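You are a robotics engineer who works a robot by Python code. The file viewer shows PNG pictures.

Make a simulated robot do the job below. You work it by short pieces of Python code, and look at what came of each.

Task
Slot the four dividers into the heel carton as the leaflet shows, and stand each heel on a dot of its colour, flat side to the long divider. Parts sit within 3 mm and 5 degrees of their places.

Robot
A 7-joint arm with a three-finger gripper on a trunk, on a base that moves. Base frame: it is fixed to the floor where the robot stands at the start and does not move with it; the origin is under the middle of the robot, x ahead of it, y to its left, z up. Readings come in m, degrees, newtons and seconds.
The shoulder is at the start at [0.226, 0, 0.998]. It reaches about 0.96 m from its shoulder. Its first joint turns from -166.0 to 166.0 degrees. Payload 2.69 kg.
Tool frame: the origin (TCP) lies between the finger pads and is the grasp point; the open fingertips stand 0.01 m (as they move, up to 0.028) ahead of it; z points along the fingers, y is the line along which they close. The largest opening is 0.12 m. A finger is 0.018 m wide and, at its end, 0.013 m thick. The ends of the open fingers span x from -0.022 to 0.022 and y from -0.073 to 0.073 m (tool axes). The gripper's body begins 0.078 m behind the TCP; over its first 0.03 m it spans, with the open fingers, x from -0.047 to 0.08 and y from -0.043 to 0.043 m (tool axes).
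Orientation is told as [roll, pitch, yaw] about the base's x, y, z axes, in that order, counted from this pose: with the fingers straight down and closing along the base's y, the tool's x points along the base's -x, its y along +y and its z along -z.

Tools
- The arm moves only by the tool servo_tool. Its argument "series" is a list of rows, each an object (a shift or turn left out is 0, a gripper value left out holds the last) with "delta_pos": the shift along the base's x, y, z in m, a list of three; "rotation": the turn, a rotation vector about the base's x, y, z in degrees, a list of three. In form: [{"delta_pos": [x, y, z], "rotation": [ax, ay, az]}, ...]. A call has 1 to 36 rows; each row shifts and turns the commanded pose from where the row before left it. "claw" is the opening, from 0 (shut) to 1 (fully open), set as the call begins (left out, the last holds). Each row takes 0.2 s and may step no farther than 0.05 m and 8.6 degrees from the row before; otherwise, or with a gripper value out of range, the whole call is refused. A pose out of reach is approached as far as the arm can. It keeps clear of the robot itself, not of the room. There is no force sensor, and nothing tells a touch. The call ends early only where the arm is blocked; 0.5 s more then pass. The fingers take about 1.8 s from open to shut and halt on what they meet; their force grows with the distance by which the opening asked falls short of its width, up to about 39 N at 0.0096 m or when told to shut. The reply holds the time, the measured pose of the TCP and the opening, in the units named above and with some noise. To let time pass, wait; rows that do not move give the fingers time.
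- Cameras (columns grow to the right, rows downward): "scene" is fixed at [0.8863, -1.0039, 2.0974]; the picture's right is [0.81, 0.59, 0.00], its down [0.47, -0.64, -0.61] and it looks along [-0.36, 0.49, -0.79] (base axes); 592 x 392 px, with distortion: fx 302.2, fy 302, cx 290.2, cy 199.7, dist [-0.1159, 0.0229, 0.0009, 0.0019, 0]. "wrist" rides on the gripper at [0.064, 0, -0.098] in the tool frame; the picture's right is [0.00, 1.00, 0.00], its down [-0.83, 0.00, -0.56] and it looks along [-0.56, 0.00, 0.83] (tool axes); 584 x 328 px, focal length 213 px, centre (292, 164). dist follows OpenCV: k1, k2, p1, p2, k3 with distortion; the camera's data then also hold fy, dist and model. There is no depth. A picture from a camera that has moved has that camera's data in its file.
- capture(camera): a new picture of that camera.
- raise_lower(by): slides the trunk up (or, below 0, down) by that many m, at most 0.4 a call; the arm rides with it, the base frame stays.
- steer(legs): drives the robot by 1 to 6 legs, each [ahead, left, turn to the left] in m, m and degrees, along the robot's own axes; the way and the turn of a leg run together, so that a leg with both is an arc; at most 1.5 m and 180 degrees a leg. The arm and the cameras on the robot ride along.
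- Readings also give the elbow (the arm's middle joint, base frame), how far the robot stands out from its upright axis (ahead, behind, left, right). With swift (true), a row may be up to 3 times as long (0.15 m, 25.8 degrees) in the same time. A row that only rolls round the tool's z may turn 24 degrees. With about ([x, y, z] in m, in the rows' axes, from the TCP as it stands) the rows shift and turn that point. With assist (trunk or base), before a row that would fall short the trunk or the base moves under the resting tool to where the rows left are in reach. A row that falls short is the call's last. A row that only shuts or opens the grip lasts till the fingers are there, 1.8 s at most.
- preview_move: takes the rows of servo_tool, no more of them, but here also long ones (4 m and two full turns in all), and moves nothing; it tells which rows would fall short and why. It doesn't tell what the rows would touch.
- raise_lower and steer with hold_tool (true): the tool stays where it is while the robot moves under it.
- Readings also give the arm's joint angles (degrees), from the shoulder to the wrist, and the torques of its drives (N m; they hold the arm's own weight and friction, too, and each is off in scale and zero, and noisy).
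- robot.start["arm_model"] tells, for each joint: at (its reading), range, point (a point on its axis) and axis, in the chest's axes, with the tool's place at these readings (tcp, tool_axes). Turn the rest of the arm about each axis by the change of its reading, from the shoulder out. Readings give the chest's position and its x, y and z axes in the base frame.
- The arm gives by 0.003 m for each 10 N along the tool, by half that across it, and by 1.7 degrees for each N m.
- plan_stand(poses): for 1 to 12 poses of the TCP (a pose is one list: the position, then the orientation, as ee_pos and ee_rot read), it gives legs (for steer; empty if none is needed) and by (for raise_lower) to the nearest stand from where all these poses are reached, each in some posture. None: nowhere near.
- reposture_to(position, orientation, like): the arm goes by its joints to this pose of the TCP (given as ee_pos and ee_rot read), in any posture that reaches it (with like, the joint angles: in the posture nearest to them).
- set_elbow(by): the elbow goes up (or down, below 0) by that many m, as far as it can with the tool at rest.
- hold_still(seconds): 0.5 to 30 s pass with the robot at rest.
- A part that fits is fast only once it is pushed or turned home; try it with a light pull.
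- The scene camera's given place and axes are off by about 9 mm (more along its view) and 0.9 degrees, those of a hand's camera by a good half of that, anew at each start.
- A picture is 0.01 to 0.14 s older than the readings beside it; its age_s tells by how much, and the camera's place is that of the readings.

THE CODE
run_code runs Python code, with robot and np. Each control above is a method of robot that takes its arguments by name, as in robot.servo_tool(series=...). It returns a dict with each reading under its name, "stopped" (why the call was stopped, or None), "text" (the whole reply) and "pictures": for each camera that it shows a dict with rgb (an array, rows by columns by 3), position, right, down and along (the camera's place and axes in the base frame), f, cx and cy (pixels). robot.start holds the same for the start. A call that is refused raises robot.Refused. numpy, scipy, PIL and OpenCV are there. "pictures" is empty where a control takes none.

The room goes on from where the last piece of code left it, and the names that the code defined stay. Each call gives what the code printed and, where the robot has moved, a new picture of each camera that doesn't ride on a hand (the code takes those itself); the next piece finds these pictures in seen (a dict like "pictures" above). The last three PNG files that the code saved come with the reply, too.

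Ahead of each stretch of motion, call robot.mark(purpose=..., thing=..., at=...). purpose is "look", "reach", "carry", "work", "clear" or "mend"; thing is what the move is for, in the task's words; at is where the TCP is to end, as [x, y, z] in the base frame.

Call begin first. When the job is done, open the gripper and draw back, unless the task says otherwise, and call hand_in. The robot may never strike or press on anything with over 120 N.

Request:
begin()

```text
The code runs in /workdir/runs/start0.
t: 0.0
ee_pos: [0.3498, -0.232, 1.0753]
ee_rot: [0.1, 0.0, 0.0]
gripper_width: 0.1199
joint angles: [-10.7, 113.5, 44.6, 122.3, 43.1, 109.8, 49.9]
joint torques: [0.36, 9.88, -5.83, -5.8, -0.09, -0.04, 0.1]
elbow: [0.546, 0.0348, 1.1683]
trunk travel left (down, up): [-0.575, 0.038]
robot x, y, heading: [-0.0012, -0.0014, -0.2]
stands out: [0.624, 0.306, 0.306, 0.314]
chest position: [0.1266, 0.0009, 0.9981]
chest axes: [[1.0, 0.0, 0.0], [0.0, 1.0, 0.0], [0.0, 0.0, 1.0]]
at 0 s; pictures: scene
```

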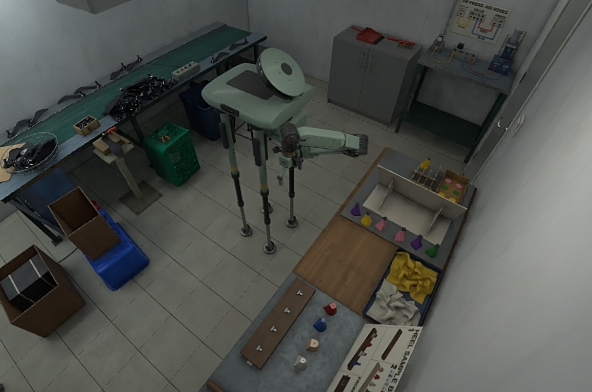

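```python
from PIL import Image
import cv2, json
print({k:v for k,v in robot.start.items() if k not in('pictures','text')})
s=robot.start['pictures']['scene']
print({k:v for k,v in s.items() if k!='rgb'})
im=Image.fromarray(s['rgb'])
im.crop((320,130,490,290)).resize((1190,1120),Image.BICUBIC).save('a.png')
r=robot.capture(camera='wrist')
w=r['pictures']['wrist']
print({k:v for k,v in w.items() if k!='rgb'})
Image.fromarray(w['rgb']).resize((1168,656),Image.BICUBIC).save('b.png')
im.crop((200,250,450,392)).resize((1250,710),Image.BICUBIC).save('c.png')
```

```text
{'stopped': None, 't': 0.0, 'ee_pos': [0.3498, -0.232, 1.0753], 'ee_rot': [0.1, 0.0, 0.0], 'gripper_width': 0.1199, 'joint angles': [-10.7, 113.5, 44.6, 122.3, 43.1, 109.8, 49.9], 'joint torques': [0.36, 9.88, -5.83, -5.8, -0.09, -0.04, 0.1], 'elbow': [0.546, 0.0348, 1.1683], 'trunk travel left (down, up)': [-0.575, 0.038], 'robot x, y, heading': [-0.0012, -0.0014, -0.2], 'stands out': [0.624, 0.306, 0.306, 0.314], 'chest position': [0.1266, 0.0009, 0.9981], 'chest axes': [[1.0, 0.0, 0.0], [0.0, 1.0, 0.0], [0.0, 0.0, 1.0]], 'arm_model': {'at': [-10.75, 113.53, 44.58, 122.27, 43.15, 109.8, 49.89], 'range': [[-164.0, 164.0], [-66.0, 124.0], [-147.0, 147.0], [2.0, 147.0], [-164.0, 164.0], [-115.0, 115.0], [-172.0, 172.0]], 'point': [[0.1, 0.0, 0.1], [0.1, 0.0, 0.0], [0.1973, 0.0185, 0.0431], [0.419, 0.0354, 0.1667], [0.3732, -0.0564, 0.23], [0.2248, -0.2324, 0.313], [0.2247, -0.2324, 0.243]], 'axis': [[0.0, 0.0, -1.0], [0.1865, -0.9825, 0.0], [0.9008, 0.171, 0.3992], [0.4081, -0.6475, -0.6435], [-0.6065, -0.7192, 0.339], [0.7644, -0.6448, -0.0003], [-0.0003, 0.0, -1.0]], 'slides': [False, False, False, False, False, False, False], 'tcp': [0.2247, -0.2324, 0.0776], 'tool_axes': [[-1.0, 0.0006, 0.0003], [0.0006, 1.0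, 0.0], [-0.0003, 0.0, -1.0]]}}
{'position': array([ 0.8863, -1.0039,  2.0974]), 'right': array([0.8094, 0.5872, 0.    ]), 'down': array([ 0.4663, -0.6427, -0.6078]), 'along': array([-0.3569,  0.492 , -0.7941]), 'f': 302.2, 'cx': 290.2, 'cy': 199.7, 'fy': 302.0, 'dist': array([-0.1159,  0.0229,  0.0009,  0.0019,  0.    ]), 'model': 'radial', 'age_s': 0.081}
{'position': array([ 0.2873, -0.2325,  1.1745]), 'right': array([-0.0034,  1.    ,  0.    ]), 'down': array([0.8313, 0.0028, 0.5558]), 'along': array([ 0.5557,  0.0019, -0.8313]), 'f': 213.4, 'cx': 292.0, 'cy': 164.0, 'age_s': 0.096}
at 0 s; pictures: a.png, b.png, c.png
```

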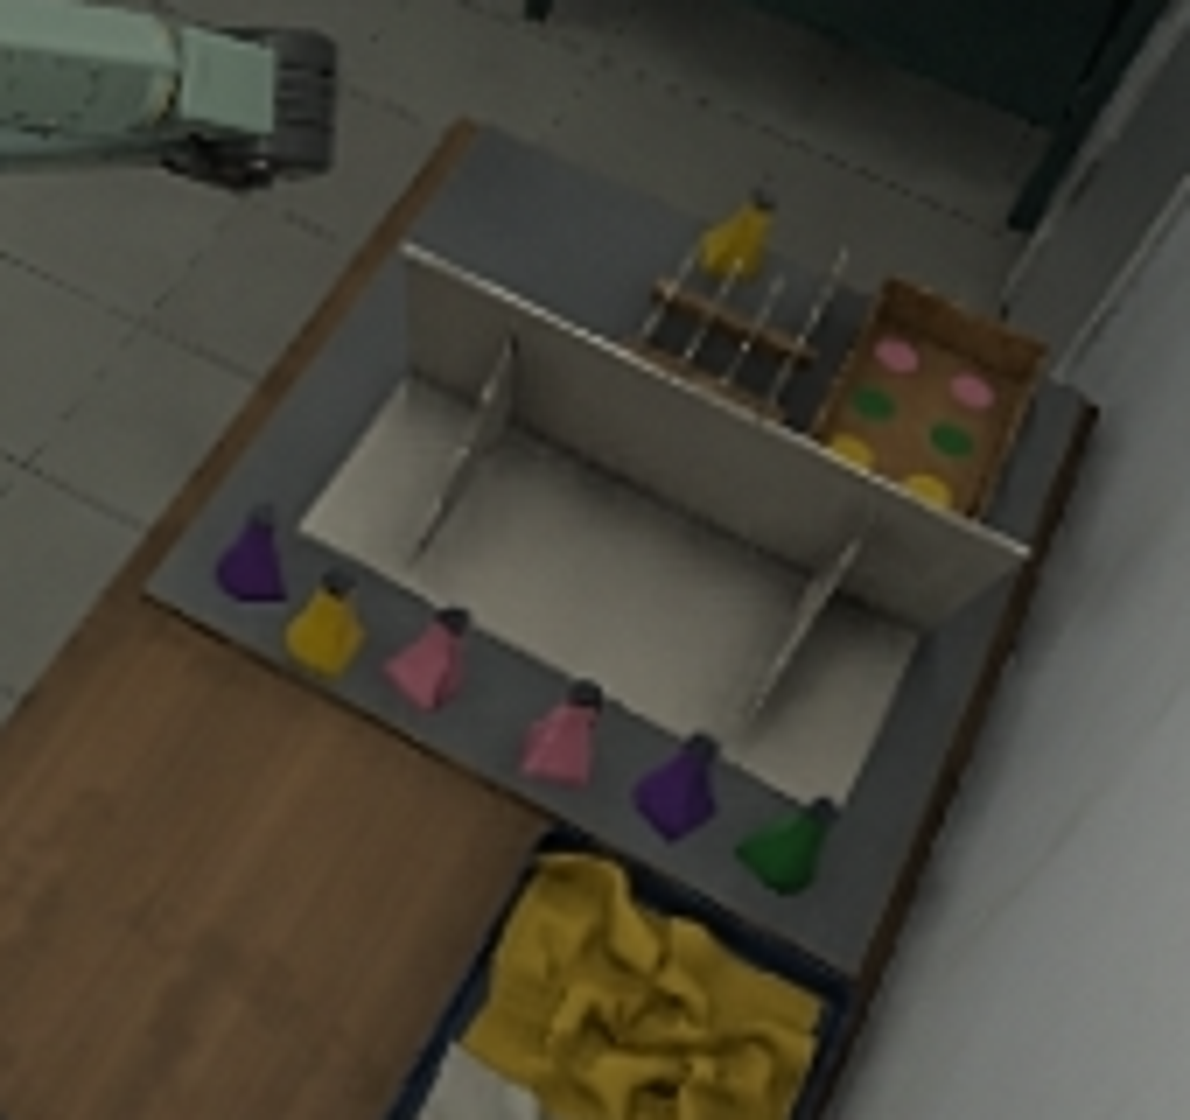

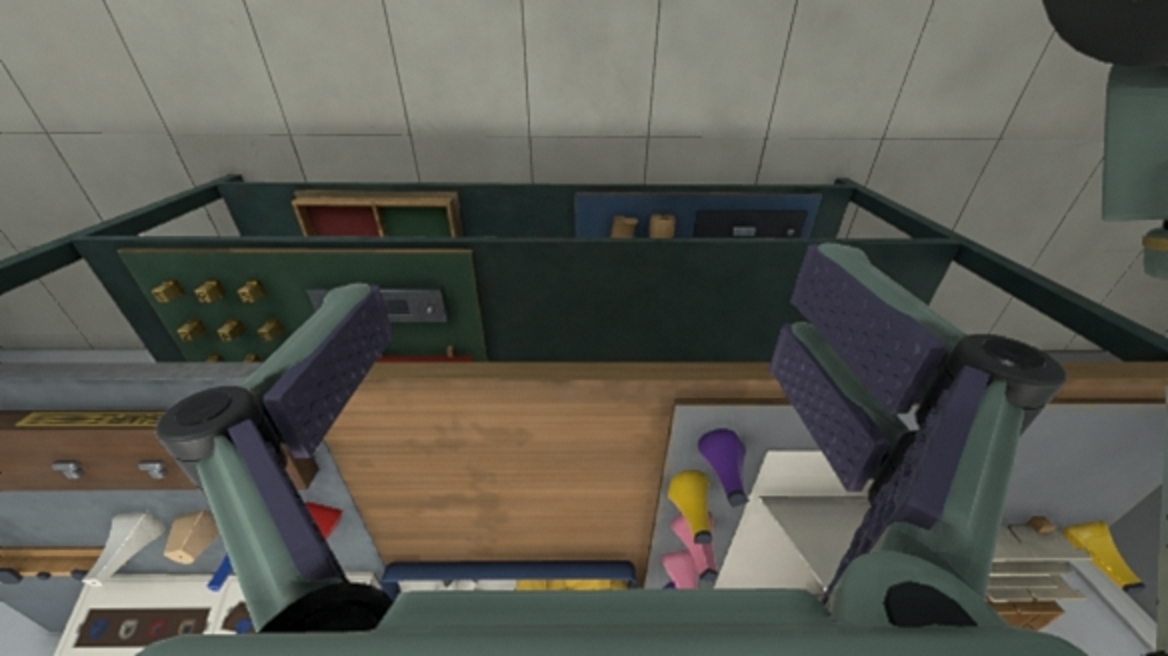

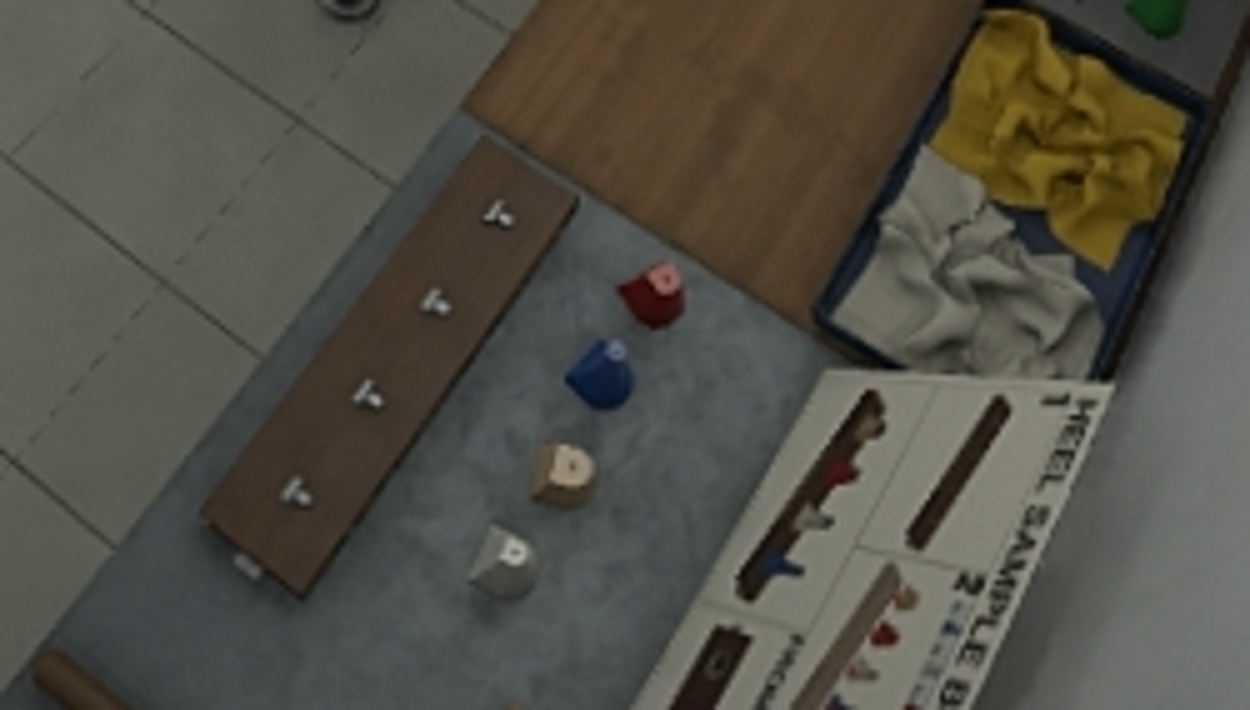

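```python
from scipy.spatial.transform import Rotation as Rot
def ray(c,u,v):
    if 'dist' in c and c.get('dist') is not None:
        K=np.array([[c['f'],0,c['cx']],[0,c.get('fy',c['f']),c['cy']],[0,0,1]])
        x,y=cv2.undistortPoints(np.array([[[u,v]]],float),K,np.array(c['dist']))[0,0]
    else:
        x,y=(u-c['cx'])/c['f'],(v-c['cy'])/c['f']
    d=x*np.array(c['right'])+y*np.array(c['down'])+np.array(c['along'])
    return np.array(c['position']),d/np.linalg.norm(d)
def onz(c,u,v,z):
    p,d=ray(c,u,v); return p+d*(z-p[2])/d[2]
def proj(c,P):
    P=np.atleast_2d(np.array(P,float))-c['position']
    q=np.stack([P@c['right'],P@c['down'],P@c['along']],1)
    if 'dist' in c and c.get('dist') is not None:
        K=np.array([[c['f'],0,c['cx']],[0,c.get('fy',c['f']),c['cy']],[0,0,1]])
        return cv2.projectPoints(q,np.zeros(3),np.zeros(3),K,np.array(c['dist']))[0][:,0]
    return np.stack([c['f']*q[:,0]/q[:,2]+c['cx'],c['f']*q[:,1]/q[:,2]+c['cy']],1)
def tri(obs):
    A=np.zeros((3,3));b=np.zeros(3);R=[]
    for c,u,v in obs:
        p,d=ray(c,u,v);M=np.eye(3)-np.outer(d,d);A+=M;b+=M@p;R.append((p,M))
    X=np.linalg.solve(A,b)
    return X,[float(np.linalg.norm(M@(X-p))) for p,M in R]
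np.set_printoptions(precision=4,suppress=True,linewidth=150)
S0=s;W0=w
sa=lambda x,y:(320+x/7-.5,130+y/7-.5)
print(tri([(S0,*sa(145,592)),(W0,675/2,402/2)]))
print(tri([(S0,*sa(300,525)),(W0,767/2,451/2)]))
print(tri([(S0,*sa(262,513)),(W0,737/2,500/2)]))
print(tri([(S0,*sa(340,580)),(W0,703/2,538/2)]))
print(tri([(S0,*sa(762,200)),(W0,1133/2,585/2)]))
```

```text
(array([ 0.585 , -0.1481,  0.8538]), [0.009955740795951896, 0.00995574079595185])
(array([ 0.6481, -0.0412,  0.8652]), [0.006403999299620533, 0.006403999299620676])
(array([ 0.6346, -0.0975,  0.9322]), [0.007993224737162338, 0.007993224737162288])
(array([ 0.7048, -0.1155,  0.9285]), [0.006696582127571885, 0.006696582127572008])
(array([0.8141, 0.4143, 0.9262]), [0.0007524964251417952, 0.0007524964251417338])
at 0 s; pictures: none, as the robot has not moved
```

```python
zt=0.855
for n,p,z in [('mat c1',(145,592),zt),('mat far-left near',(480,128),zt),('mat far-left far',(1085,410),zt),('mat c far',(858,975),zt),
 ('board base l',(408,380),zt),('board base r',(920,635),zt),('foot l',(300,525),zt),('foot r',(835,810),zt),
 ('purple1',(250,575),zt),('yel1',(322,640),zt),('pink1',(425,675),zt),('pink2',(558,752),zt),('purple2',(675,800),zt),('green',(780,860),zt),('yel2',(730,255),zt),
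 ('pinkdot',(897,355),zt),('pinkdot',(972,392),zt),('greendot',(873,403),zt),('greendot',(950,438),zt),('ydot',(850,452),zt),('ydot',(928,490),zt),
 ('rack a',(655,292),zt+.01),('rack b',(812,355),zt+.01),('rack c',(640,345),zt+.01),('rack d',(785,415),zt+.01)]:
    print(n,onz(S0,*sa(*p),z))
for z in [0.95,1.0,1.03,1.06,1.1]:
    print(z,onz(S0,*sa(405,247),z),onz(S0,*sa(1028,552),z))
im.crop((400,145,480,215)).resize((1280,1120),Image.LANCZOS).save('a.png')
```

```text
mat c1 [ 0.5838 -0.1605  0.855 ]
mat far-left near [0.5748 0.4355 0.855 ]
mat far-left far [1.1094 0.4346 0.855 ]
mat c far [ 1.116  -0.1494  0.855 ]
board base l [0.6496 0.1343 0.855 ]
board base r [1.0637 0.1383 0.855 ]
foot l [ 0.6464 -0.0414  0.855 ]
foot r [ 1.0604 -0.0397  0.855 ]
purple1 [ 0.638  -0.1029  0.855 ]
yel1 [ 0.7067 -0.1226  0.855 ]
pink1 [ 0.7797 -0.1063  0.855 ]
pink2 [ 0.883  -0.1092  0.855 ]
purple2 [ 0.965  -0.0972  0.855 ]
green [ 1.0422 -0.0989  0.855 ]
yel2 [0.8098 0.4212 0.855 ]
pinkdot [0.9625 0.3976 0.855 ]
pinkdot [1.026  0.3962 0.855 ]
greendot [0.9624 0.3351 0.855 ]
greendot [1.0254 0.3374 0.855 ]
ydot [0.9634 0.2748 0.855 ]
ydot [1.0266 0.2751 0.855 ]
rack a [0.7746 0.3314 0.865 ]
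rack b [0.9044 0.3436 0.865 ]
rack c [0.7863 0.2693 0.865 ]
rack d [0.9078 0.2696 0.865 ]
0.95 [0.6075 0.1674 0.95  ] [1.0929 0.1663 0.95  ]
1.0 [0.6196 0.1164 1.    ] [1.0839 0.1153 1.    ]
1.03 [0.6269 0.0858 1.03  ] [1.0785 0.0847 1.03  ]
1.06 [0.6342 0.0552 1.06  ] [1.0731 0.0541 1.06  ]
1.1 [0.6439 0.0143 1.1   ] [1.0659 0.0133 1.1   ]
at 0 s; pictures: a.png
```

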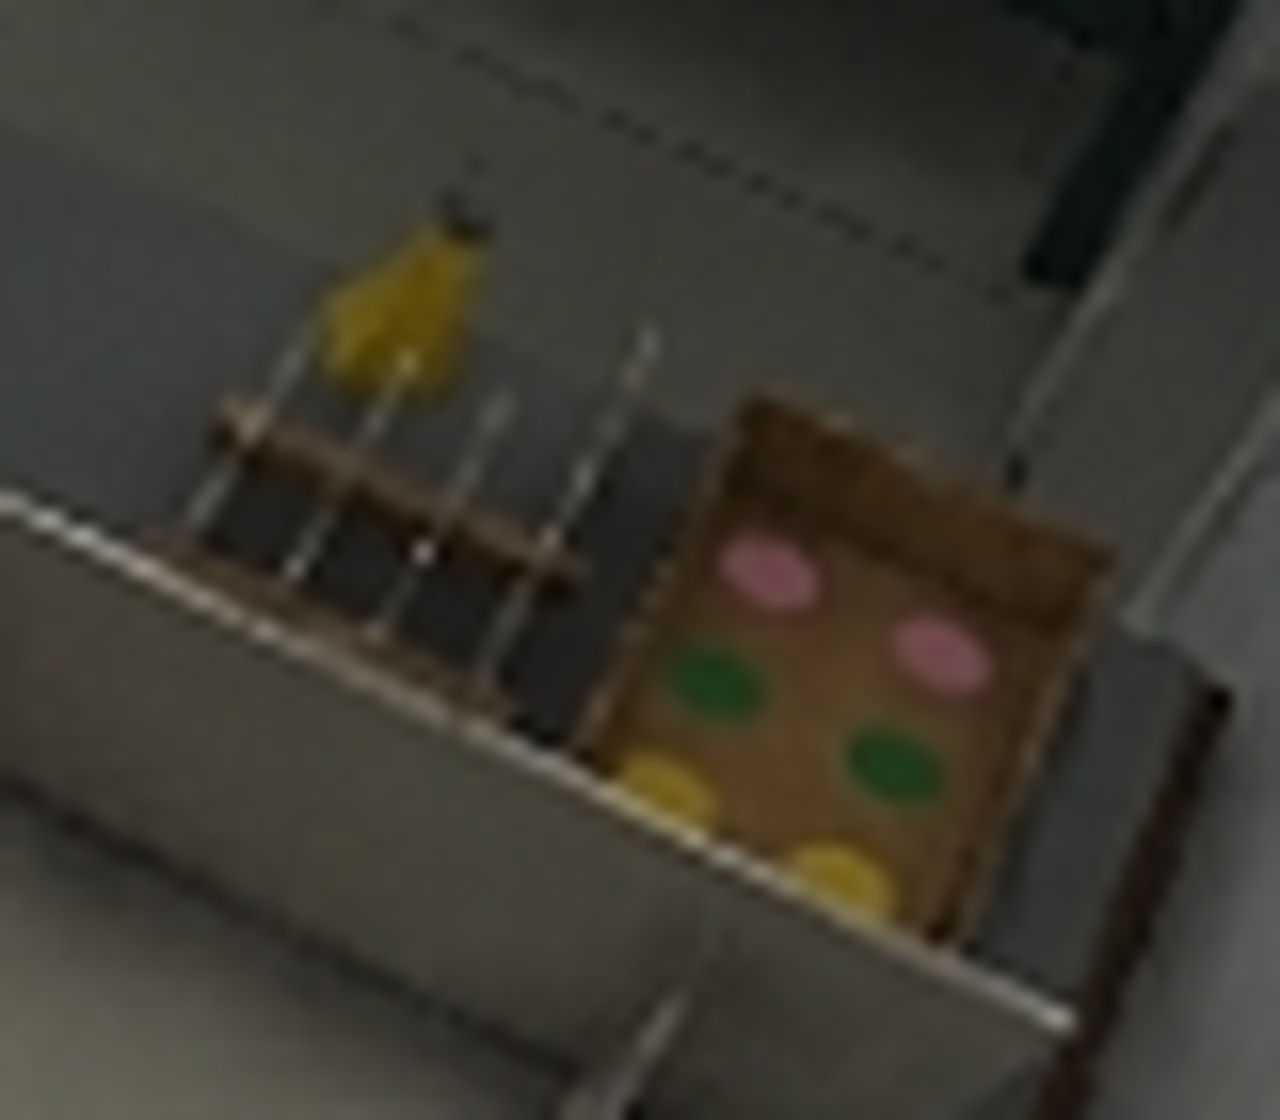

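```python
im.crop((190,35,390,265)).resize((1000,1150),Image.LANCZOS).save('a.png')
poses=[[1.04,-0.10,0.91,0,0,0],[0.64,-0.10,0.91,0,0,0],[1.03,0.40,0.91,0,0,-90],[0.9,0.3,0.9,0,0,-90],[0.81,0.42,0.91,0,0,0],[0.85,0.0,1.24,0,0,0]]
r=robot.plan_stand(poses=poses);print(r)
print(robot.start['text'])
```

```text
{'stopped': None, 'text': 'legs: None\nby: None', 'legs': None, 'by': None, 'pictures': {}}
t: 0.0
ee_pos: [0.3498, -0.232, 1.0753]
ee_rot: [0.1, 0.0, 0.0]
gripper_width: 0.1199
joint angles: [-10.7, 113.5, 44.6, 122.3, 43.1, 109.8, 49.9]
joint torques: [0.36, 9.88, -5.83, -5.8, -0.09, -0.04, 0.1]
elbow: [0.546, 0.0348, 1.1683]
trunk travel left (down, up): [-0.575, 0.038]
robot x, y, heading: [-0.0012, -0.0014, -0.2]
stands out: [0.624, 0.306, 0.306, 0.314]
chest position: [0.1266, 0.0009, 0.9981]
chest axes: [[1.0, 0.0, 0.0], [0.0, 1.0, 0.0], [0.0, 0.0, 1.0]]
at 0 s; pictures: scene, a.png
```

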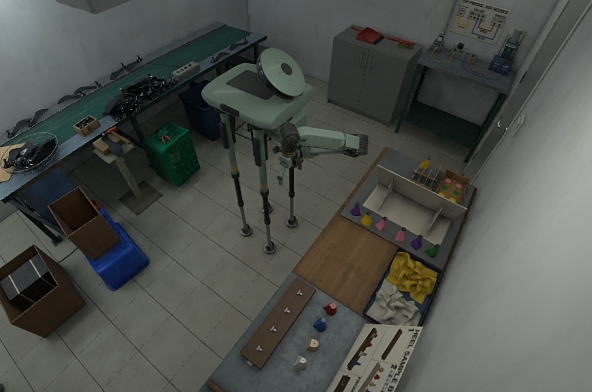

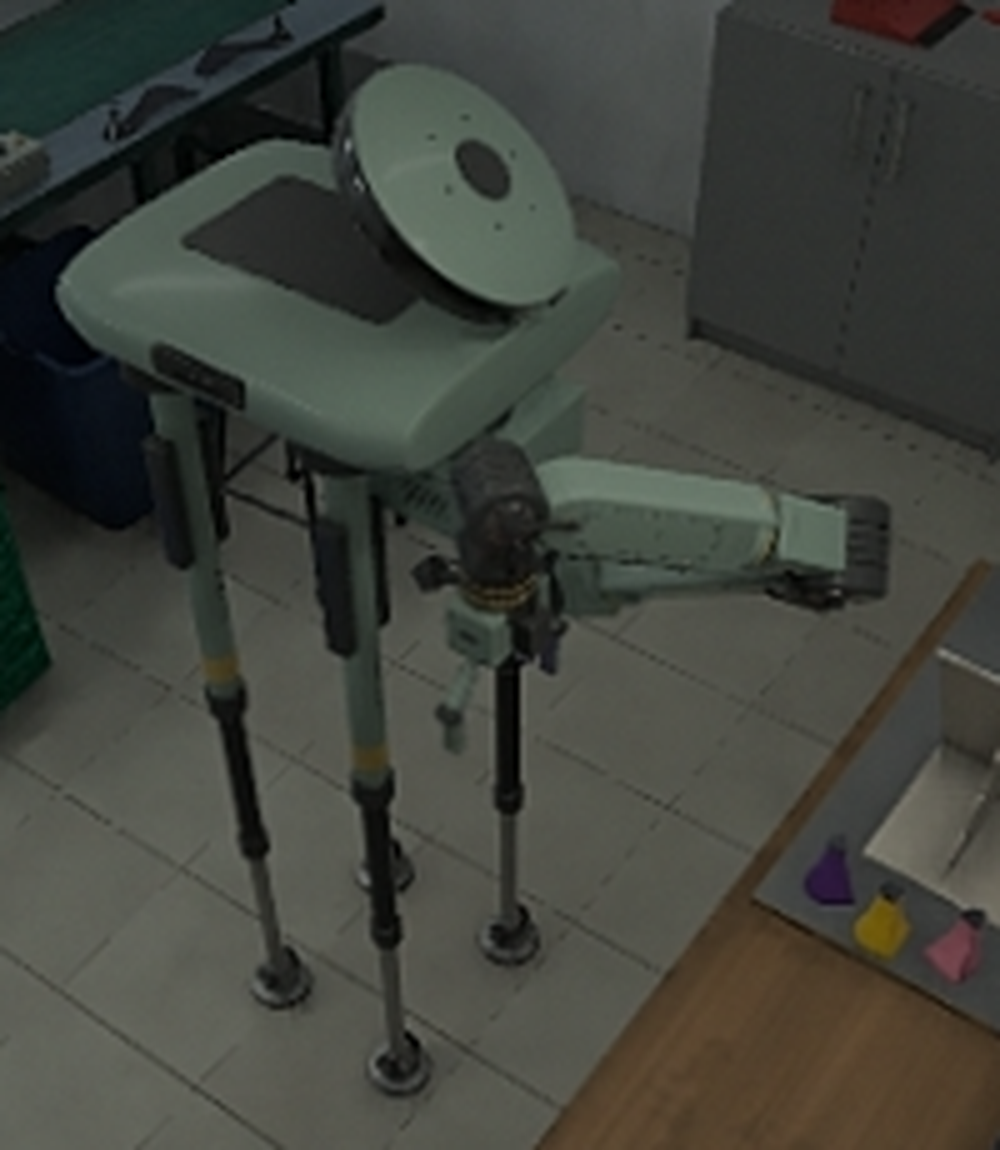

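```python
sb=lambda x,y:(190+x/5-.5,35+y/5-.5)
for p in [(398,1068),(280,985),(510,937),(385,868)]: print(onz(S0,*sb(*p),0.02))
for p in poses:
    r=robot.plan_stand(poses=[p]);print(p,r['legs'],r['by'])
for idx in [(0,1),(2,3,4),(0,2),(0,1,5),(2,3,4,5),(0,3,5)]:
    r=robot.plan_stand(poses=[poses[i] for i in idx]);print(idx,r['legs'],r['by'])
AM=robot.start['arm_model']
Q0=np.array(AM['at']);PT=np.array(AM['point']);AX=np.array(AM['axis']);AX/=np.linalg.norm(AX,axis=1)[:,None];RNG=np.array(AM['range'])
T0=np.array(AM['tcp']);R0=np.array(AM['tool_axes']).T
def fk(q):
    R=np.eye(3);t=np.zeros(3);pts=[];axs=[]
    for i in range(7):
        pts.append(R@PT[i]+t);axs.append(R@AX[i])
        Ri=Rot.from_rotvec(AX[i]*np.radians(q[i]-Q0[i])).as_matrix()
        t=R@(PT[i]-Ri@PT[i])+t;R=R@Ri
    return R@T0+t,R@R0,np.array(pts),np.array(axs)
print(fk(np.zeros(7)))
```

```text
[ 0.0974 -0.1945  0.02  ]
[-0.1493 -0.1888  0.02  ]
[0.0959 0.1038 0.02  ]
[-0.1574  0.0924  0.02  ]
[1.04, -0.1, 0.91, 0, 0, 0] [[0.225, -0.075, 0.0]] 0.0
[0.64, -0.1, 0.91, 0, 0, 0] [] 0.0
[1.03, 0.4, 0.91, 0, 0, -90] [[0.225, 0.375, 0.0]] 0.0
[0.9, 0.3, 0.9, 0, 0, -90] [[0.15, 0.15, 0.0]] 0.0
[0.81, 0.42, 0.91, 0, 0, 0] [[0.15, 0.075, 0.0]] 0.0
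[0.85, 0.0, 1.24, 0, 0, 0] None None
(0, 1) [[0.225, 0.075, 0.0]] 0.0
(2, 3, 4) [[0.225, 0.3, 0.0]] 0.0
(0, 2) [[0.225, 0.15, 0.0]] 0.0
(0, 1, 5) None None
(2, 3, 4, 5) None None
(0, 3, 5) None None
(array([ 0.0999,  0.0001, -0.9553]), array([[-1.    , -0.0002,  0.0001],
       [-0.0002,  1.    , -0.    ],
       [-0.0001, -0.    , -1.    ]]), array([[ 0.1   ,  0.    ,  0.1   ],
       [ 0.1   ,  0.    ,  0.    ],
       [ 0.1   ,  0.    , -0.108 ],
       [ 0.1352,  0.    , -0.3599],
       [ 0.0999,  0.    , -0.4752],
       [ 0.0999,  0.    , -0.7199],
       [ 0.0998,  0.0001, -0.7899]]), array([[ 0.    ,  0.    , -1.    ],
       [-0.    , -1.    ,  0.    ],
       [-0.    ,  0.    , -1.    ],
       [-0.    , -1.    , -0.    ],
       [ 0.    , -0.    , -1.    ],
       [ 0.0001, -1.    , -0.    ],
       [ 0.0001, -0.    , -1.    ]]))
at 0 s; pictures: scene
```

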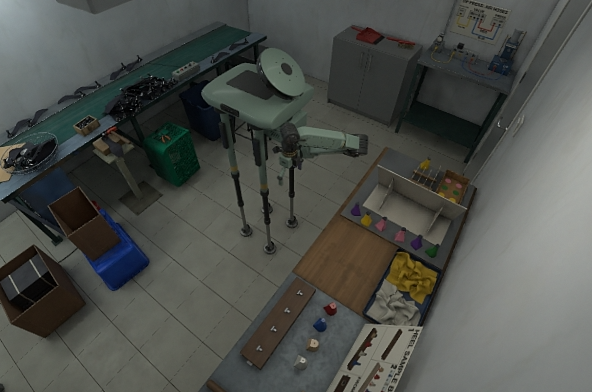

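```python
RD=np.diag([-1.,1,-1])
def Rtool(rpy): return Rot.from_euler('xyz',rpy,degrees=True).as_matrix()@RD
def rpy_of(R): return Rot.from_matrix(R@RD.T).as_euler('xyz',degrees=True)
def ik(p,R,q,chest,elz=None,it=60):
    q=np.array(q,float);p=np.array(p)-chest
    for k in range(it):
        t,Rc,pts,axs=fk(q)
        J=np.vstack([np.cross(axs,t-pts).T,axs.T*0.3])
        e=np.r_[p-t,0.3*Rot.from_matrix(R@Rc.T).as_rotvec()]
        if elz is not None:
            Je=np.zeros(7);Je[:3]=np.cross(axs[:3],pts[3]-pts[:3])[:,2]
            J=np.vstack([J,Je]);e=np.r_[e,elz-chest[2]-pts[3][2]]
        if np.linalg.norm(e)<1e-4:break
        dq=np.degrees(J.T@np.linalg.solve(J@J.T+1e-4*np.eye(len(e)),e))
        q+=dq*min(1,15/np.abs(dq).max())
    return q,np.linalg.norm(e)
LF=dict(x0=0.645,x1=1.065,b=np.array([0.136,0.855]),t=np.array([0.0,1.115]))
def dleaf(P):
    P=np.atleast_2d(P);d=LF['t']-LF['b'];s_=np.clip((P[:,1:]-LF['b'])@d/(d@d),0,1)
    C=np.c_[np.clip(P[:,0],LF['x0'],LF['x1']),LF['b']+s_[:,None]*d]
    return np.linalg.norm(P-C,axis=1)
def clr(q,chest):
    t,Rc,pts,axs=fk(q);pts=pts+chest;l=np.linspace(0,1,15)[:,None]
    return [dleaf(a+(b-a)*l).min() for a,b in [(pts[1],pts[3]),(pts[3],pts[5])]]
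def inlim(q): return min((q-RNG[:,0]).min(),(RNG[:,1]-q).min())
qs=np.array([-40,110,110,70,70,90,0.])
for bx,by in [(0.25,0.15),(0.3,0.15),(0.3,0.08),(0.25,0.05),(0.3,0.22)]:
    ch=np.array([0.1266+bx,by,1.036]);print('base',bx,by)
    for P in [(1.04,-0.1,0.92),(0.88,-0.11,0.92),(0.64,-0.1,0.92),(1.03,0.4,0.9),(0.78,0.3,0.89),(0.75,0.2,0.92)]:
        out=[]
        for ez in [1.1,1.15,1.2,1.23,1.25]:
            q,e=ik(P,Rtool([0,0,180]),qs,ch,ez)
            if e<1e-3: out.append((ez,int(inlim(q)),np.round(clr(q,ch),3).tolist()))
        print(P,out)
print('wall',onz(S0,*sa(1005,310),0),onz(S0,*sa(1085,410),0.85))
```

```text
base 0.25 0.15
(1.04, -0.1, 0.92) [(1.1, 16, [0.125, 0.021]), (1.15, 14, [0.134, 0.039]), (1.2, 4, [0.138, 0.057]), (1.23, -2, [0.137, 0.068]), (1.25, -6, [0.133, 0.077])]
(0.88, -0.11, 0.92) [(1.1, 17, [0.144, 0.026]), (1.15, 15, [0.154, 0.04]), (1.2, 6, [0.161, 0.054]), (1.23, 0, [0.165, 0.063]), (1.25, -3, [0.167, 0.069])]
(0.64, -0.1, 0.92) [(1.1, 8, [0.131, 0.022]), (1.15, 8, [0.145, 0.04]), (1.2, 8, [0.158, 0.054]), (1.23, 2, [0.165, 0.062]), (1.25, -1, [0.169, 0.067])]
(1.03, 0.4, 0.9) [(1.1, 20, [0.194, 0.364]), (1.15, 14, [0.194, 0.364]), (1.2, 4, [0.194, 0.364]), (1.23, -2, [0.193, 0.364]), (1.25, -6, [0.192, 0.364])]
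(0.78, 0.3, 0.89) [(1.1, 13, [0.194, 0.271]), (1.15, 13, [0.194, 0.271]), (1.2, 7, [0.194, 0.271]), (1.23, 1, [0.194, 0.271]), (1.25, -2, [0.194, 0.271])]
(0.75, 0.2, 0.92) [(1.1, 5, [0.194, 0.196]), (1.15, 5, [0.194, 0.196]), (1.2, 5, [0.194, 0.196]), (1.23, 2, [0.194, 0.196]), (1.25, 0, [0.194, 0.196])]
base 0.3 0.15
(1.04, -0.1, 0.92) [(1.1, 17, [0.123, 0.025]), (1.15, 15, [0.129, 0.04]), (1.2, 5, [0.132, 0.055]), (1.23, 0, [0.133, 0.064]), (1.25, -5, [0.134, 0.071])]
(0.88, -0.11, 0.92) [(1.1, 17, [0.129, 0.026]), (1.15, 16, [0.136, 0.039]), (1.2, 6, [0.141, 0.054]), (1.23, 1, [0.143, 0.063]), (1.25, -3, [0.144, 0.069])]
(0.64, -0.1, 0.92) [(1.1, 4, [0.109, 0.021]), (1.15, 4, [0.121, 0.038]), (1.2, 4, [0.131, 0.055]), (1.23, 3, [0.136, 0.063]), (1.25, 0, [0.14, 0.069])]
(1.03, 0.4, 0.9) [(1.1, 20, [0.153, 0.364]), (1.15, 14, [0.153, 0.364]), (1.2, 5, [0.153, 0.364]), (1.23, 0, [0.153, 0.364]), (1.25, -5, [0.153, 0.364])]
(0.78, 0.3, 0.89) [(1.1, 6, [0.153, 0.271]), (1.15, 6, [0.153, 0.271]), (1.2, 6, [0.153, 0.271]), (1.23, 2, [0.153, 0.271]), (1.25, -1, [0.153, 0.271])]
(0.75, 0.2, 0.92) [(1.1, -2, [0.153, 0.196]), (1.15, -2, [0.153, 0.196]), (1.2, -2, [0.153, 0.196]), (1.23, -2, [0.153, 0.196]), (1.25, -2, [0.153, 0.196])]
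base 0.3 0.08
(1.04, -0.1, 0.92) [(1.1, 17, [0.079, 0.023]), (1.15, 15, [0.085, 0.04]), (1.2, 5, [0.089, 0.056]), (1.23, 0, [0.091, 0.065]), (1.25, -4, [0.091, 0.072])]
(0.88, -0.11, 0.92) [(1.1, 17, [0.088, 0.026]), (1.15, 16, [0.095, 0.04]), (1.2, 7, [0.1, 0.054]), (1.23, 1, [0.103, 0.063]), (1.25, -2, [0.105, 0.069])]
(0.64, -0.1, 0.92) [(1.1, -4, [0.069, 0.021]), (1.15, -4, [0.083, 0.039]), (1.2, -4, [0.093, 0.054]), (1.23, -4, [0.099, 0.062]), (1.25, -4, [0.104, 0.068])]
(1.03, 0.4, 0.9) [(1.1, 20, [0.122, 0.353]), (1.15, 14, [0.123, 0.364]), (1.2, 4, [0.122, 0.364]), (1.23, -1, [0.121, 0.355]), (1.25, -6, [0.12, 0.343])]
(0.78, 0.3, 0.89) [(1.1, 13, [0.123, 0.271]), (1.15, 13, [0.123, 0.271]), (1.2, 7, [0.123, 0.271]), (1.23, 1, [0.123, 0.271]), (1.25, -2, [0.123, 0.271])]
(0.75, 0.2, 0.92) [(1.1, 1, [0.123, 0.196]), (1.15, 1, [0.123, 0.196]), (1.2, 1, [0.123, 0.196]), (1.23, 1, [0.123, 0.196]), (1.25, 0, [0.123, 0.196])]
base 0.25 0.05
(1.04, -0.1, 0.92) [(1.1, 16, [0.072, 0.021]), (1.15, 15, [0.082, 0.039]), (1.2, 5, [0.087, 0.057]), (1.23, -1, [0.088, 0.069]), (1.25, -5, [0.087, 0.078])]
(0.88, -0.11, 0.92) [(1.1, 17, [0.097, 0.024]), (1.15, 16, [0.107, 0.041]), (1.2, 7, [0.115, 0.055]), (1.23, 1, [0.119, 0.064]), (1.25, -2, [0.121, 0.071])]
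(0.64, -0.1, 0.92) [(1.1, -3, [0.094, 0.025]), (1.15, -3, [0.109, 0.039]), (1.2, -3, [0.124, 0.053]), (1.23, -3, [0.132, 0.062]), (1.25, -3, [0.137, 0.066])]
(1.03, 0.4, 0.9) [(1.1, 20, [0.144, 0.3]), (1.15, 13, [0.145, 0.308]), (1.2, 2, [0.14, 0.297]), (1.23, -32, [0.119, 0.242])]
(0.78, 0.3, 0.89) [(1.1, 22, [0.169, 0.271]), (1.15, 16, [0.169, 0.271]), (1.2, 6, [0.169, 0.271]), (1.23, 1, [0.169, 0.271]), (1.25, -2, [0.169, 0.271])]
(0.75, 0.2, 0.92) [(1.1, 10, [0.169, 0.196]), (1.15, 10, [0.169, 0.196]), (1.2, 8, [0.169, 0.196]), (1.23, 2, [0.169, 0.196]), (1.25, -1, [0.169, 0.196])]
base 0.3 0.22
(1.04, -0.1, 0.92) [(1.1, 16, [0.168, 0.025]), (1.15, 14, [0.174, 0.04]), (1.2, 4, [0.178, 0.055]), (1.23, -1, [0.178, 0.064]), (1.25, -6, [0.177, 0.072])]
(0.88, -0.11, 0.92) [(1.1, 17, [0.175, 0.026]), (1.15, 15, [0.181, 0.039]), (1.2, 6, [0.187, 0.054]), (1.23, 0, [0.189, 0.062]), (1.25, -3, [0.19, 0.068])]
(0.64, -0.1, 0.92) [(1.1, 15, [0.14, 0.021]), (1.15, 15, [0.165, 0.038]), (1.2, 7, [0.175, 0.056]), (1.23, 2, [0.181, 0.063]), (1.25, -1, [0.185, 0.069])]
(1.03, 0.4, 0.9) [(1.1, 20, [0.198, 0.364]), (1.15, 15, [0.198, 0.364]), (1.2, 5, [0.198, 0.364]), (1.23, 0, [0.198, 0.364]), (1.25, -4, [0.198, 0.364])]
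(0.78, 0.3, 0.89) [(1.1, 1, [0.198, 0.271]), (1.15, 1, [0.198, 0.271]), (1.2, 1, [0.198, 0.271]), (1.23, 1, [0.198, 0.271]), (1.25, -1, [0.198, 0.271])]
(0.75, 0.2, 0.92) [(1.1, -3, [0.198, 0.196]), (1.15, -3, [0.198, 0.196]), (1.2, -3, [0.198, 0.196]), (1.23, -3, [0.198, 0.196]), (1.25, -3, [0.198, 0.196])]
wall [1.1172 1.5414 0.    ] [1.1103 0.4404 0.85  ]
at 0 s; pictures: none, as the robot has not moved
```

```python
r=robot.preview_move(series=[{"delta_pos":[0.1,0.25,0.03],"rotation":[0,0,135]},{"delta_pos":[0.08,0.22,0.0],"rotation":[0,0,135]}]);print(r)
import inspect
print([m for m in dir(robot) if not m.startswith('_')])
```

```text
{'stopped': None, 'text': "would fall short: row 2 (row 2: the arm would meet the robot's body; short by 0.194 m and 112.0 degrees; another posture of the arm reaches the last pose; with assist the robot looks for a place from which the rows are in reach)", 'would fall short': "row 2 (row 2: the arm would meet the robot's body; short by 0.194 m and 112.0 degrees; another posture of the arm reaches the last pose; with assist the robot looks for a place from which the rows are in reach)", 'pictures': {}}
['Refused', 'start']
at 0 s; pictures: scene
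```

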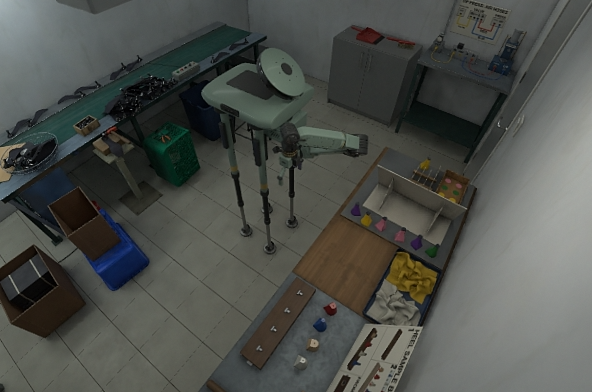

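```python
def Ry(yaw,tx=0,ty=0): return Rot.from_rotvec(np.radians([tx,ty,0])).as_matrix()@Rtool([0,0,yaw])
ch=np.array([0.1266,0.0,0.998])
P1=np.array([0.57,0.16,1.08]);R1=Ry(270,-18)
for ez in [1.05,1.1,1.15,1.18]:
    q1,e=ik(P1,R1,[-60,110,60,100,70,90,-120],ch,ez);print(ez,q1.round(1),e,inlim(q1),fk(q1)[2][3]+ch)
q1,e=ik(P1,R1,[-60,110,60,100,70,90,-120],ch,1.15)
for t in np.linspace(0,1,9):
    q=Q0+(q1-Q0)*t;p,R,pts,_=fk(q);print(round(t,2),p+ch,rpy_of(R).round(0),pts[3]+ch,np.round(clr(q,ch),3),dleaf(p+ch).round(3),dleaf(p+ch+R@[0.064,0,-0.098]).round(3))
print(rpy_of(R1))
```

```text
1.05 [ -76.2   94.3   44.6  100.3   56.   122.1 -133.4] 1.533683677073457e-06 -7.101497709260727 [0.336  0.3408 1.05  ]
1.1 [ -83.9  103.1   53.2  100.3   49.9  112.8 -125.5] 3.740073990428363e-07 2.205030754867323 [0.2914 0.3409 1.1   ]
1.15 [ -90.1  112.2   60.4  100.3   43.4  104.9 -117.7] 2.2738425609433677e-06 10.126400143732255 [0.2564 0.3268 1.15  ]
1.18 [ -93.5  117.9   64.4  100.3   39.1  100.6 -112.7] 1.806535339426579e-05 6.07741213657215 [0.2395 0.3123 1.18  ]
0.0 [ 0.3513 -0.2324  1.0756] [-0.  0. -0.] [0.5456 0.0354 1.1647] [0.117 0.117] [0.377] [0.431]
0.12 [ 0.3995 -0.2162  1.0784] [ 1.  2. 33.] [0.5358 0.0893 1.163 ] [0.149 0.148] [0.329] [0.392]
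0.25 [ 0.4466 -0.1896  1.0806] [ 4.  4. 67.] [0.5169 0.141  1.1612] [0.194 0.175] [0.277] [0.333]
0.38 [ 0.4901 -0.1524  1.0822] [  7.   3. 101.] [0.4894 0.1889 1.1594] [0.244 0.189] [0.22] [0.256]
0.5 [ 0.5276 -0.1049  1.0832] [ 10.  -0. 134.] [0.454  0.2315 1.1576] [0.29  0.193] [0.161] [0.165]
0.62 [ 0.5565 -0.0481  1.0834] [ 11.  -5. 168.] [0.4118 0.2676 1.1557] [0.331 0.198] [0.105] [0.075]
0.75 [0.5746 0.0165 1.083 ] [  10.  -10. -159.] [0.3638 0.2961 1.1538] [0.367 0.213] [0.07] [0.08]
0.88 [0.5796 0.0868 1.0819] [   6.  -15. -125.] [0.3115 0.3161 1.1519] [0.394 0.25 ] [0.09] [0.168]
1.0 [0.57 0.16 1.08] [  0. -18. -90.] [0.2564 0.3268 1.15  ] [0.413 0.309] [0.146] [0.252]
[  0. -18. -90.]
at 0 s; pictures: none, as the robot has not moved
```

```python
for P1 in [np.array([0.50,0.20,1.06]),np.array([0.47,0.2,1.05])]:
    R1=Ry(270,-20)
    q1,e=ik(P1,R1,[-90,110,60,100,50,100,-120],ch,1.13);print(q1.round(1),inlim(q1))
    for t in np.linspace(0,1,9):
        q=Q0+(q1-Q0)*t;p,R,pts,_=fk(q);print(round(t,2),p+ch,rpy_of(R).round(0),pts[3]+ch,np.round(clr(q,ch),3),dleaf(p+ch).round(3),dleaf(p+ch+R@[0.064,0,-0.098]).round(3))
```

```text
[-103.9  108.6   58.7  107.3   40.8  105.9 -111.1] 9.13662949640647
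0.0 [ 0.3513 -0.2324  1.0756] [-0.  0. -0.] [0.5456 0.0354 1.1647] [0.117 0.117] [0.377] [0.431]
0.12 [ 0.4027 -0.2077  1.0751] [ 1.  2. 34.] [0.5341 0.0991 1.1605] [0.155 0.153] [0.322] [0.384]
0.25 [ 0.4494 -0.1714  1.0743] [ 4.  3. 67.] [0.5099 0.1596 1.1563] [0.21  0.182] [0.263] [0.317]
0.38 [ 0.4888 -0.1244  1.0731] [  8.   2. 101.] [0.4738 0.2144 1.152 ] [0.267 0.195] [0.204] [0.231]
0.5 [ 0.5183 -0.0681  1.0714] [ 10.  -1. 135.] [0.4271 0.2612 1.1477] [0.318 0.197] [0.15] [0.133]
0.62 [ 0.5356 -0.0047  1.0693] [ 12.  -6. 168.] [0.3716 0.2978 1.1433] [0.362 0.203] [0.112] [0.055]
0.75 [0.539  0.0633 1.0667] [  10.  -11. -159.] [0.3095 0.3226 1.1389] [0.395 0.229] [0.111] [0.118]
0.88 [0.5273 0.1327 1.0636] [   7.  -16. -125.] [0.2432 0.3345 1.1345] [0.415 0.285] [0.15] [0.213]
1.0 [0.5  0.2  1.06] [ -0. -20. -90.] [0.1755 0.3328 1.13  ] [0.422 0.357] [0.21] [0.304]
[-110.   108.5   58.2  112.    39.   104.6 -109. ] 10.406027250265822
0.0 [ 0.3513 -0.2324  1.0756] [-0.  0. -0.] [0.5456 0.0354 1.1647] [0.117 0.117] [0.377] [0.431]
0.12 [ 0.4027 -0.2042  1.0731] [ 2.  2. 34.] [0.5328 0.1033 1.1605] [0.159 0.156] [0.32] [0.382]
0.25 [ 0.4477 -0.1645  1.0704] [ 4.  3. 67.] [0.5055 0.1672 1.1563] [0.218 0.186] [0.261] [0.313]
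0.38 [ 0.484  -0.1148  1.0676] [  8.   2. 101.] [0.4649 0.2243 1.152 ] [0.278 0.199] [0.203] [0.226]
0.5 [ 0.5091 -0.0569  1.0645] [ 10.  -1. 135.] [0.4127 0.2716 1.1477] [0.331 0.201] [0.155] [0.128]
0.62 [0.5212 0.0065 1.0613] [ 11.  -6. 168.] [0.3511 0.3069 1.1433] [0.374 0.203] [0.125] [0.06]
0.75 [0.519  0.0727 1.0578] [  10.  -11. -159.] [0.2831 0.3283 1.1389] [0.405 0.234] [0.132] [0.129]
0.88 [0.5019 0.1383 1.054 ] [   6.  -16. -125.] [0.2116 0.3346 1.1345] [0.42  0.293] [0.171] [0.224]
1.0 [0.47 0.2  1.05] [ -0. -20. -90.] [0.14   0.3254 1.13  ] [0.422 0.366] [0.229] [0.316]
at 0 s; pictures: none, as the robot has not moved
```

```python
from scipy.interpolate import CubicSpline, PchipInterpolator
def Rw(w):  # w = x,y,z,yaw,tx,ty
    return Ry(w[3],w[4],w[5])
def make_rows(W,step=0.04,astep=8.0,ease=True,nmin=2):
    W=np.array(W,float)
    d=np.maximum(np.linalg.norm(np.diff(W[:,:3],axis=0),axis=1)/step,np.linalg.norm(np.diff(W[:,3:],axis=0),axis=1)/astep)
    d=np.maximum(d,1e-3)
    sk=np.r_[0,np.cumsum(d)]
    f=PchipInterpolator(sk,W) if len(W)>2 else (lambda t:W[0]+np.outer(t/sk[-1],W[1]-W[0]))
    t=np.linspace(0,sk[-1],600);X=f(t)
    dd=np.maximum(np.linalg.norm(np.diff(X[:,:3],axis=0),axis=1)/step,np.linalg.norm(np.diff(X[:,3:],axis=0),axis=1)/astep)+1e-9
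    L=np.r_[0,np.cumsum(dd)]
    n=max(nmin,int(np.ceil(L[-1]+(1 if ease else 0))))
    wts=np.ones(n)
    if ease and n>2: wts[0]=wts[-1]=0.5
    u=np.r_[0,np.cumsum(wts)]/wts.sum()*L[-1]
    X=f(np.interp(u,L,t))
    rows=[]
    for a,b in zip(X[:-1],X[1:]):
        rows.append({'delta_pos':(b[:3]-a[:3]).tolist(),'rotation':np.degrees(Rot.from_matrix(Rw(b)@Rw(a).T).as_rotvec()).tolist()})
    return rows,X
for W in [[[0.35,-0.232,1.075,0,0,0],[0.45,-0.15,1.05,150,0,0],[0.50,0.0,1.04,215,-5,0],[0.54,0.2,1.05,270,-20,0]],
          [[0.35,-0.232,1.075,0,0,0],[0.45,-0.15,1.03,150,0,0],[0.50,0.0,1.0,215,-5,0],[0.56,0.2,1.03,270,-20,0]]]:
    rows,X=make_rows(W,0.045,8.4);print(len(rows))
    print(robot.preview_move(series=rows)['text'])
```

```text
34
every row is in reach
34
every row is in reach
at 0 s; pictures: scene
```

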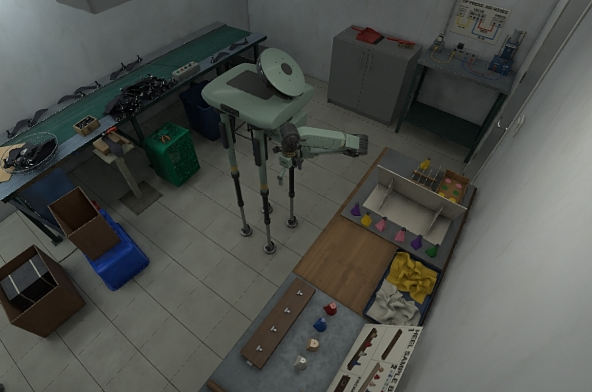

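```python
import pickle
PICS=[]
def rd(r,full=False):
    ks=['stopped','t','ee_pos','ee_rot','gripper_width','joint angles','elbow']+(['joint torques','robot x, y, heading','chest position','trunk travel left (down, up)','stands out'] if full else [])
    print({k:r.get(k) for k in ks})
def snap(name=None,sc=2):
    r=robot.capture(camera='wrist');c=r['pictures']['wrist'];c['r']={k:v for k,v in r.items() if k not in('pictures','text')}
    PICS.append(c)
    if name: Image.fromarray(c['rgb']).resize((584*sc,328*sc),Image.BICUBIC).save(name)
    print('pic',len(PICS)-1,c['position'],c['along'])
    return c
W=[[0.35,-0.232,1.075,0,0,0],[0.44,-0.15,1.05,150,0,0],[0.485,0.0,1.04,215,-5,0],[0.54,0.2,1.05,270,-20,0]]
rows,X=make_rows(W,0.045,8.4)
pv=robot.preview_move(series=rows)['text'];print(pv)
if pv.startswith('every'):
    robot.mark(purpose='reach',thing='long divider',at=[0.79,0.37,1.05])
    r=robot.servo_tool(series=rows);rd(r,True)
    c=snap('a.png')
```

```text
every row is in reach
{'stopped': None, 't': 7.3, 'ee_pos': [0.5406, 0.2011, 1.0501], 'ee_rot': [0.0, -20.2, -89.9], 'gripper_width': 0.1199, 'joint angles': [-96.8, 107.0, 61.2, 103.1, 44.9, 105.8, -112.4], 'elbow': [0.2165, 0.342, 1.1209], 'joint torques': [0.12, 13.72, -8.49, -3.32, -0.43, -0.36, 0.13], 'robot x, y, heading': [-0.0012, -0.0014, -0.2], 'chest position': [0.1265, 0.0009, 0.9983], 'trunk travel left (down, up)': [-0.575, 0.038], 'stands out': [0.622, 0.306, 0.409, 0.306]}
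pic 0 [0.5405 0.2959 1.1203] [ 0.0011 -0.8088 -0.5881]
at 7 s; pictures: scene, a.png
```

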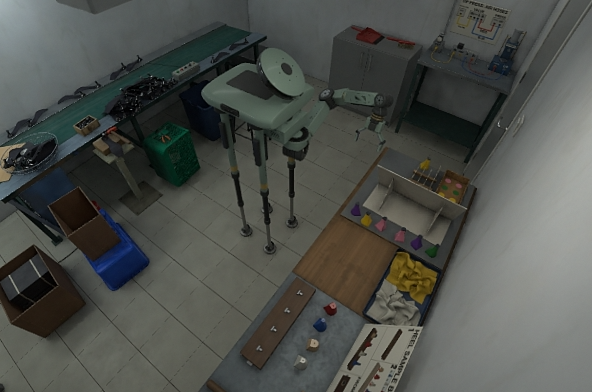

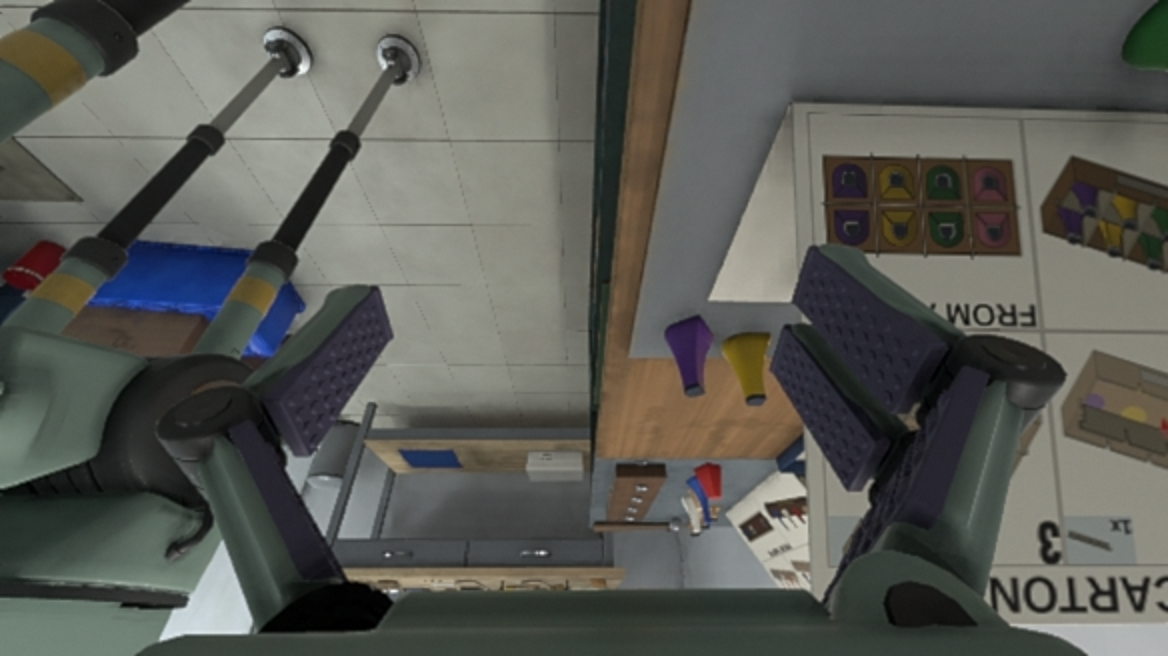

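```python
robot.mark(purpose='reach',thing='long divider',at=[0.79,0.37,1.05])
r=robot.steer(legs=[[0.25,0.172,0]]);rd(r,True)
c=snap('a.png')
Image.fromarray(c['rgb'][::-1,::-1]).crop((120,20,420,260)).resize((1500,1200),Image.LANCZOS).save('b.png')
```

```text
{'stopped': None, 't': 9.6, 'ee_pos': [0.7887, 0.3719, 1.0495], 'ee_rot': [0.0, -20.0, -90.2], 'gripper_width': 0.1199, 'joint angles': [-96.7, 107.1, 61.2, 103.2, 45.0, 105.8, -112.4], 'elbow': [0.4646, 0.5134, 1.1211], 'joint torques': [0.18, 13.21, -8.21, -3.37, -0.61, -0.27, 0.15], 'robot x, y, heading': [0.2471, 0.1707, -0.3], 'chest position': [0.3755, 0.1721, 0.9972], 'trunk travel left (down, up)': [-0.575, 0.038], 'stands out': [0.622, 0.306, 0.409, 0.306]}
pic 1 [0.7899 0.4656 1.1206] [-0.0011 -0.8071 -0.5905]
at 10 s; pictures: scene, a.png, b.png
```

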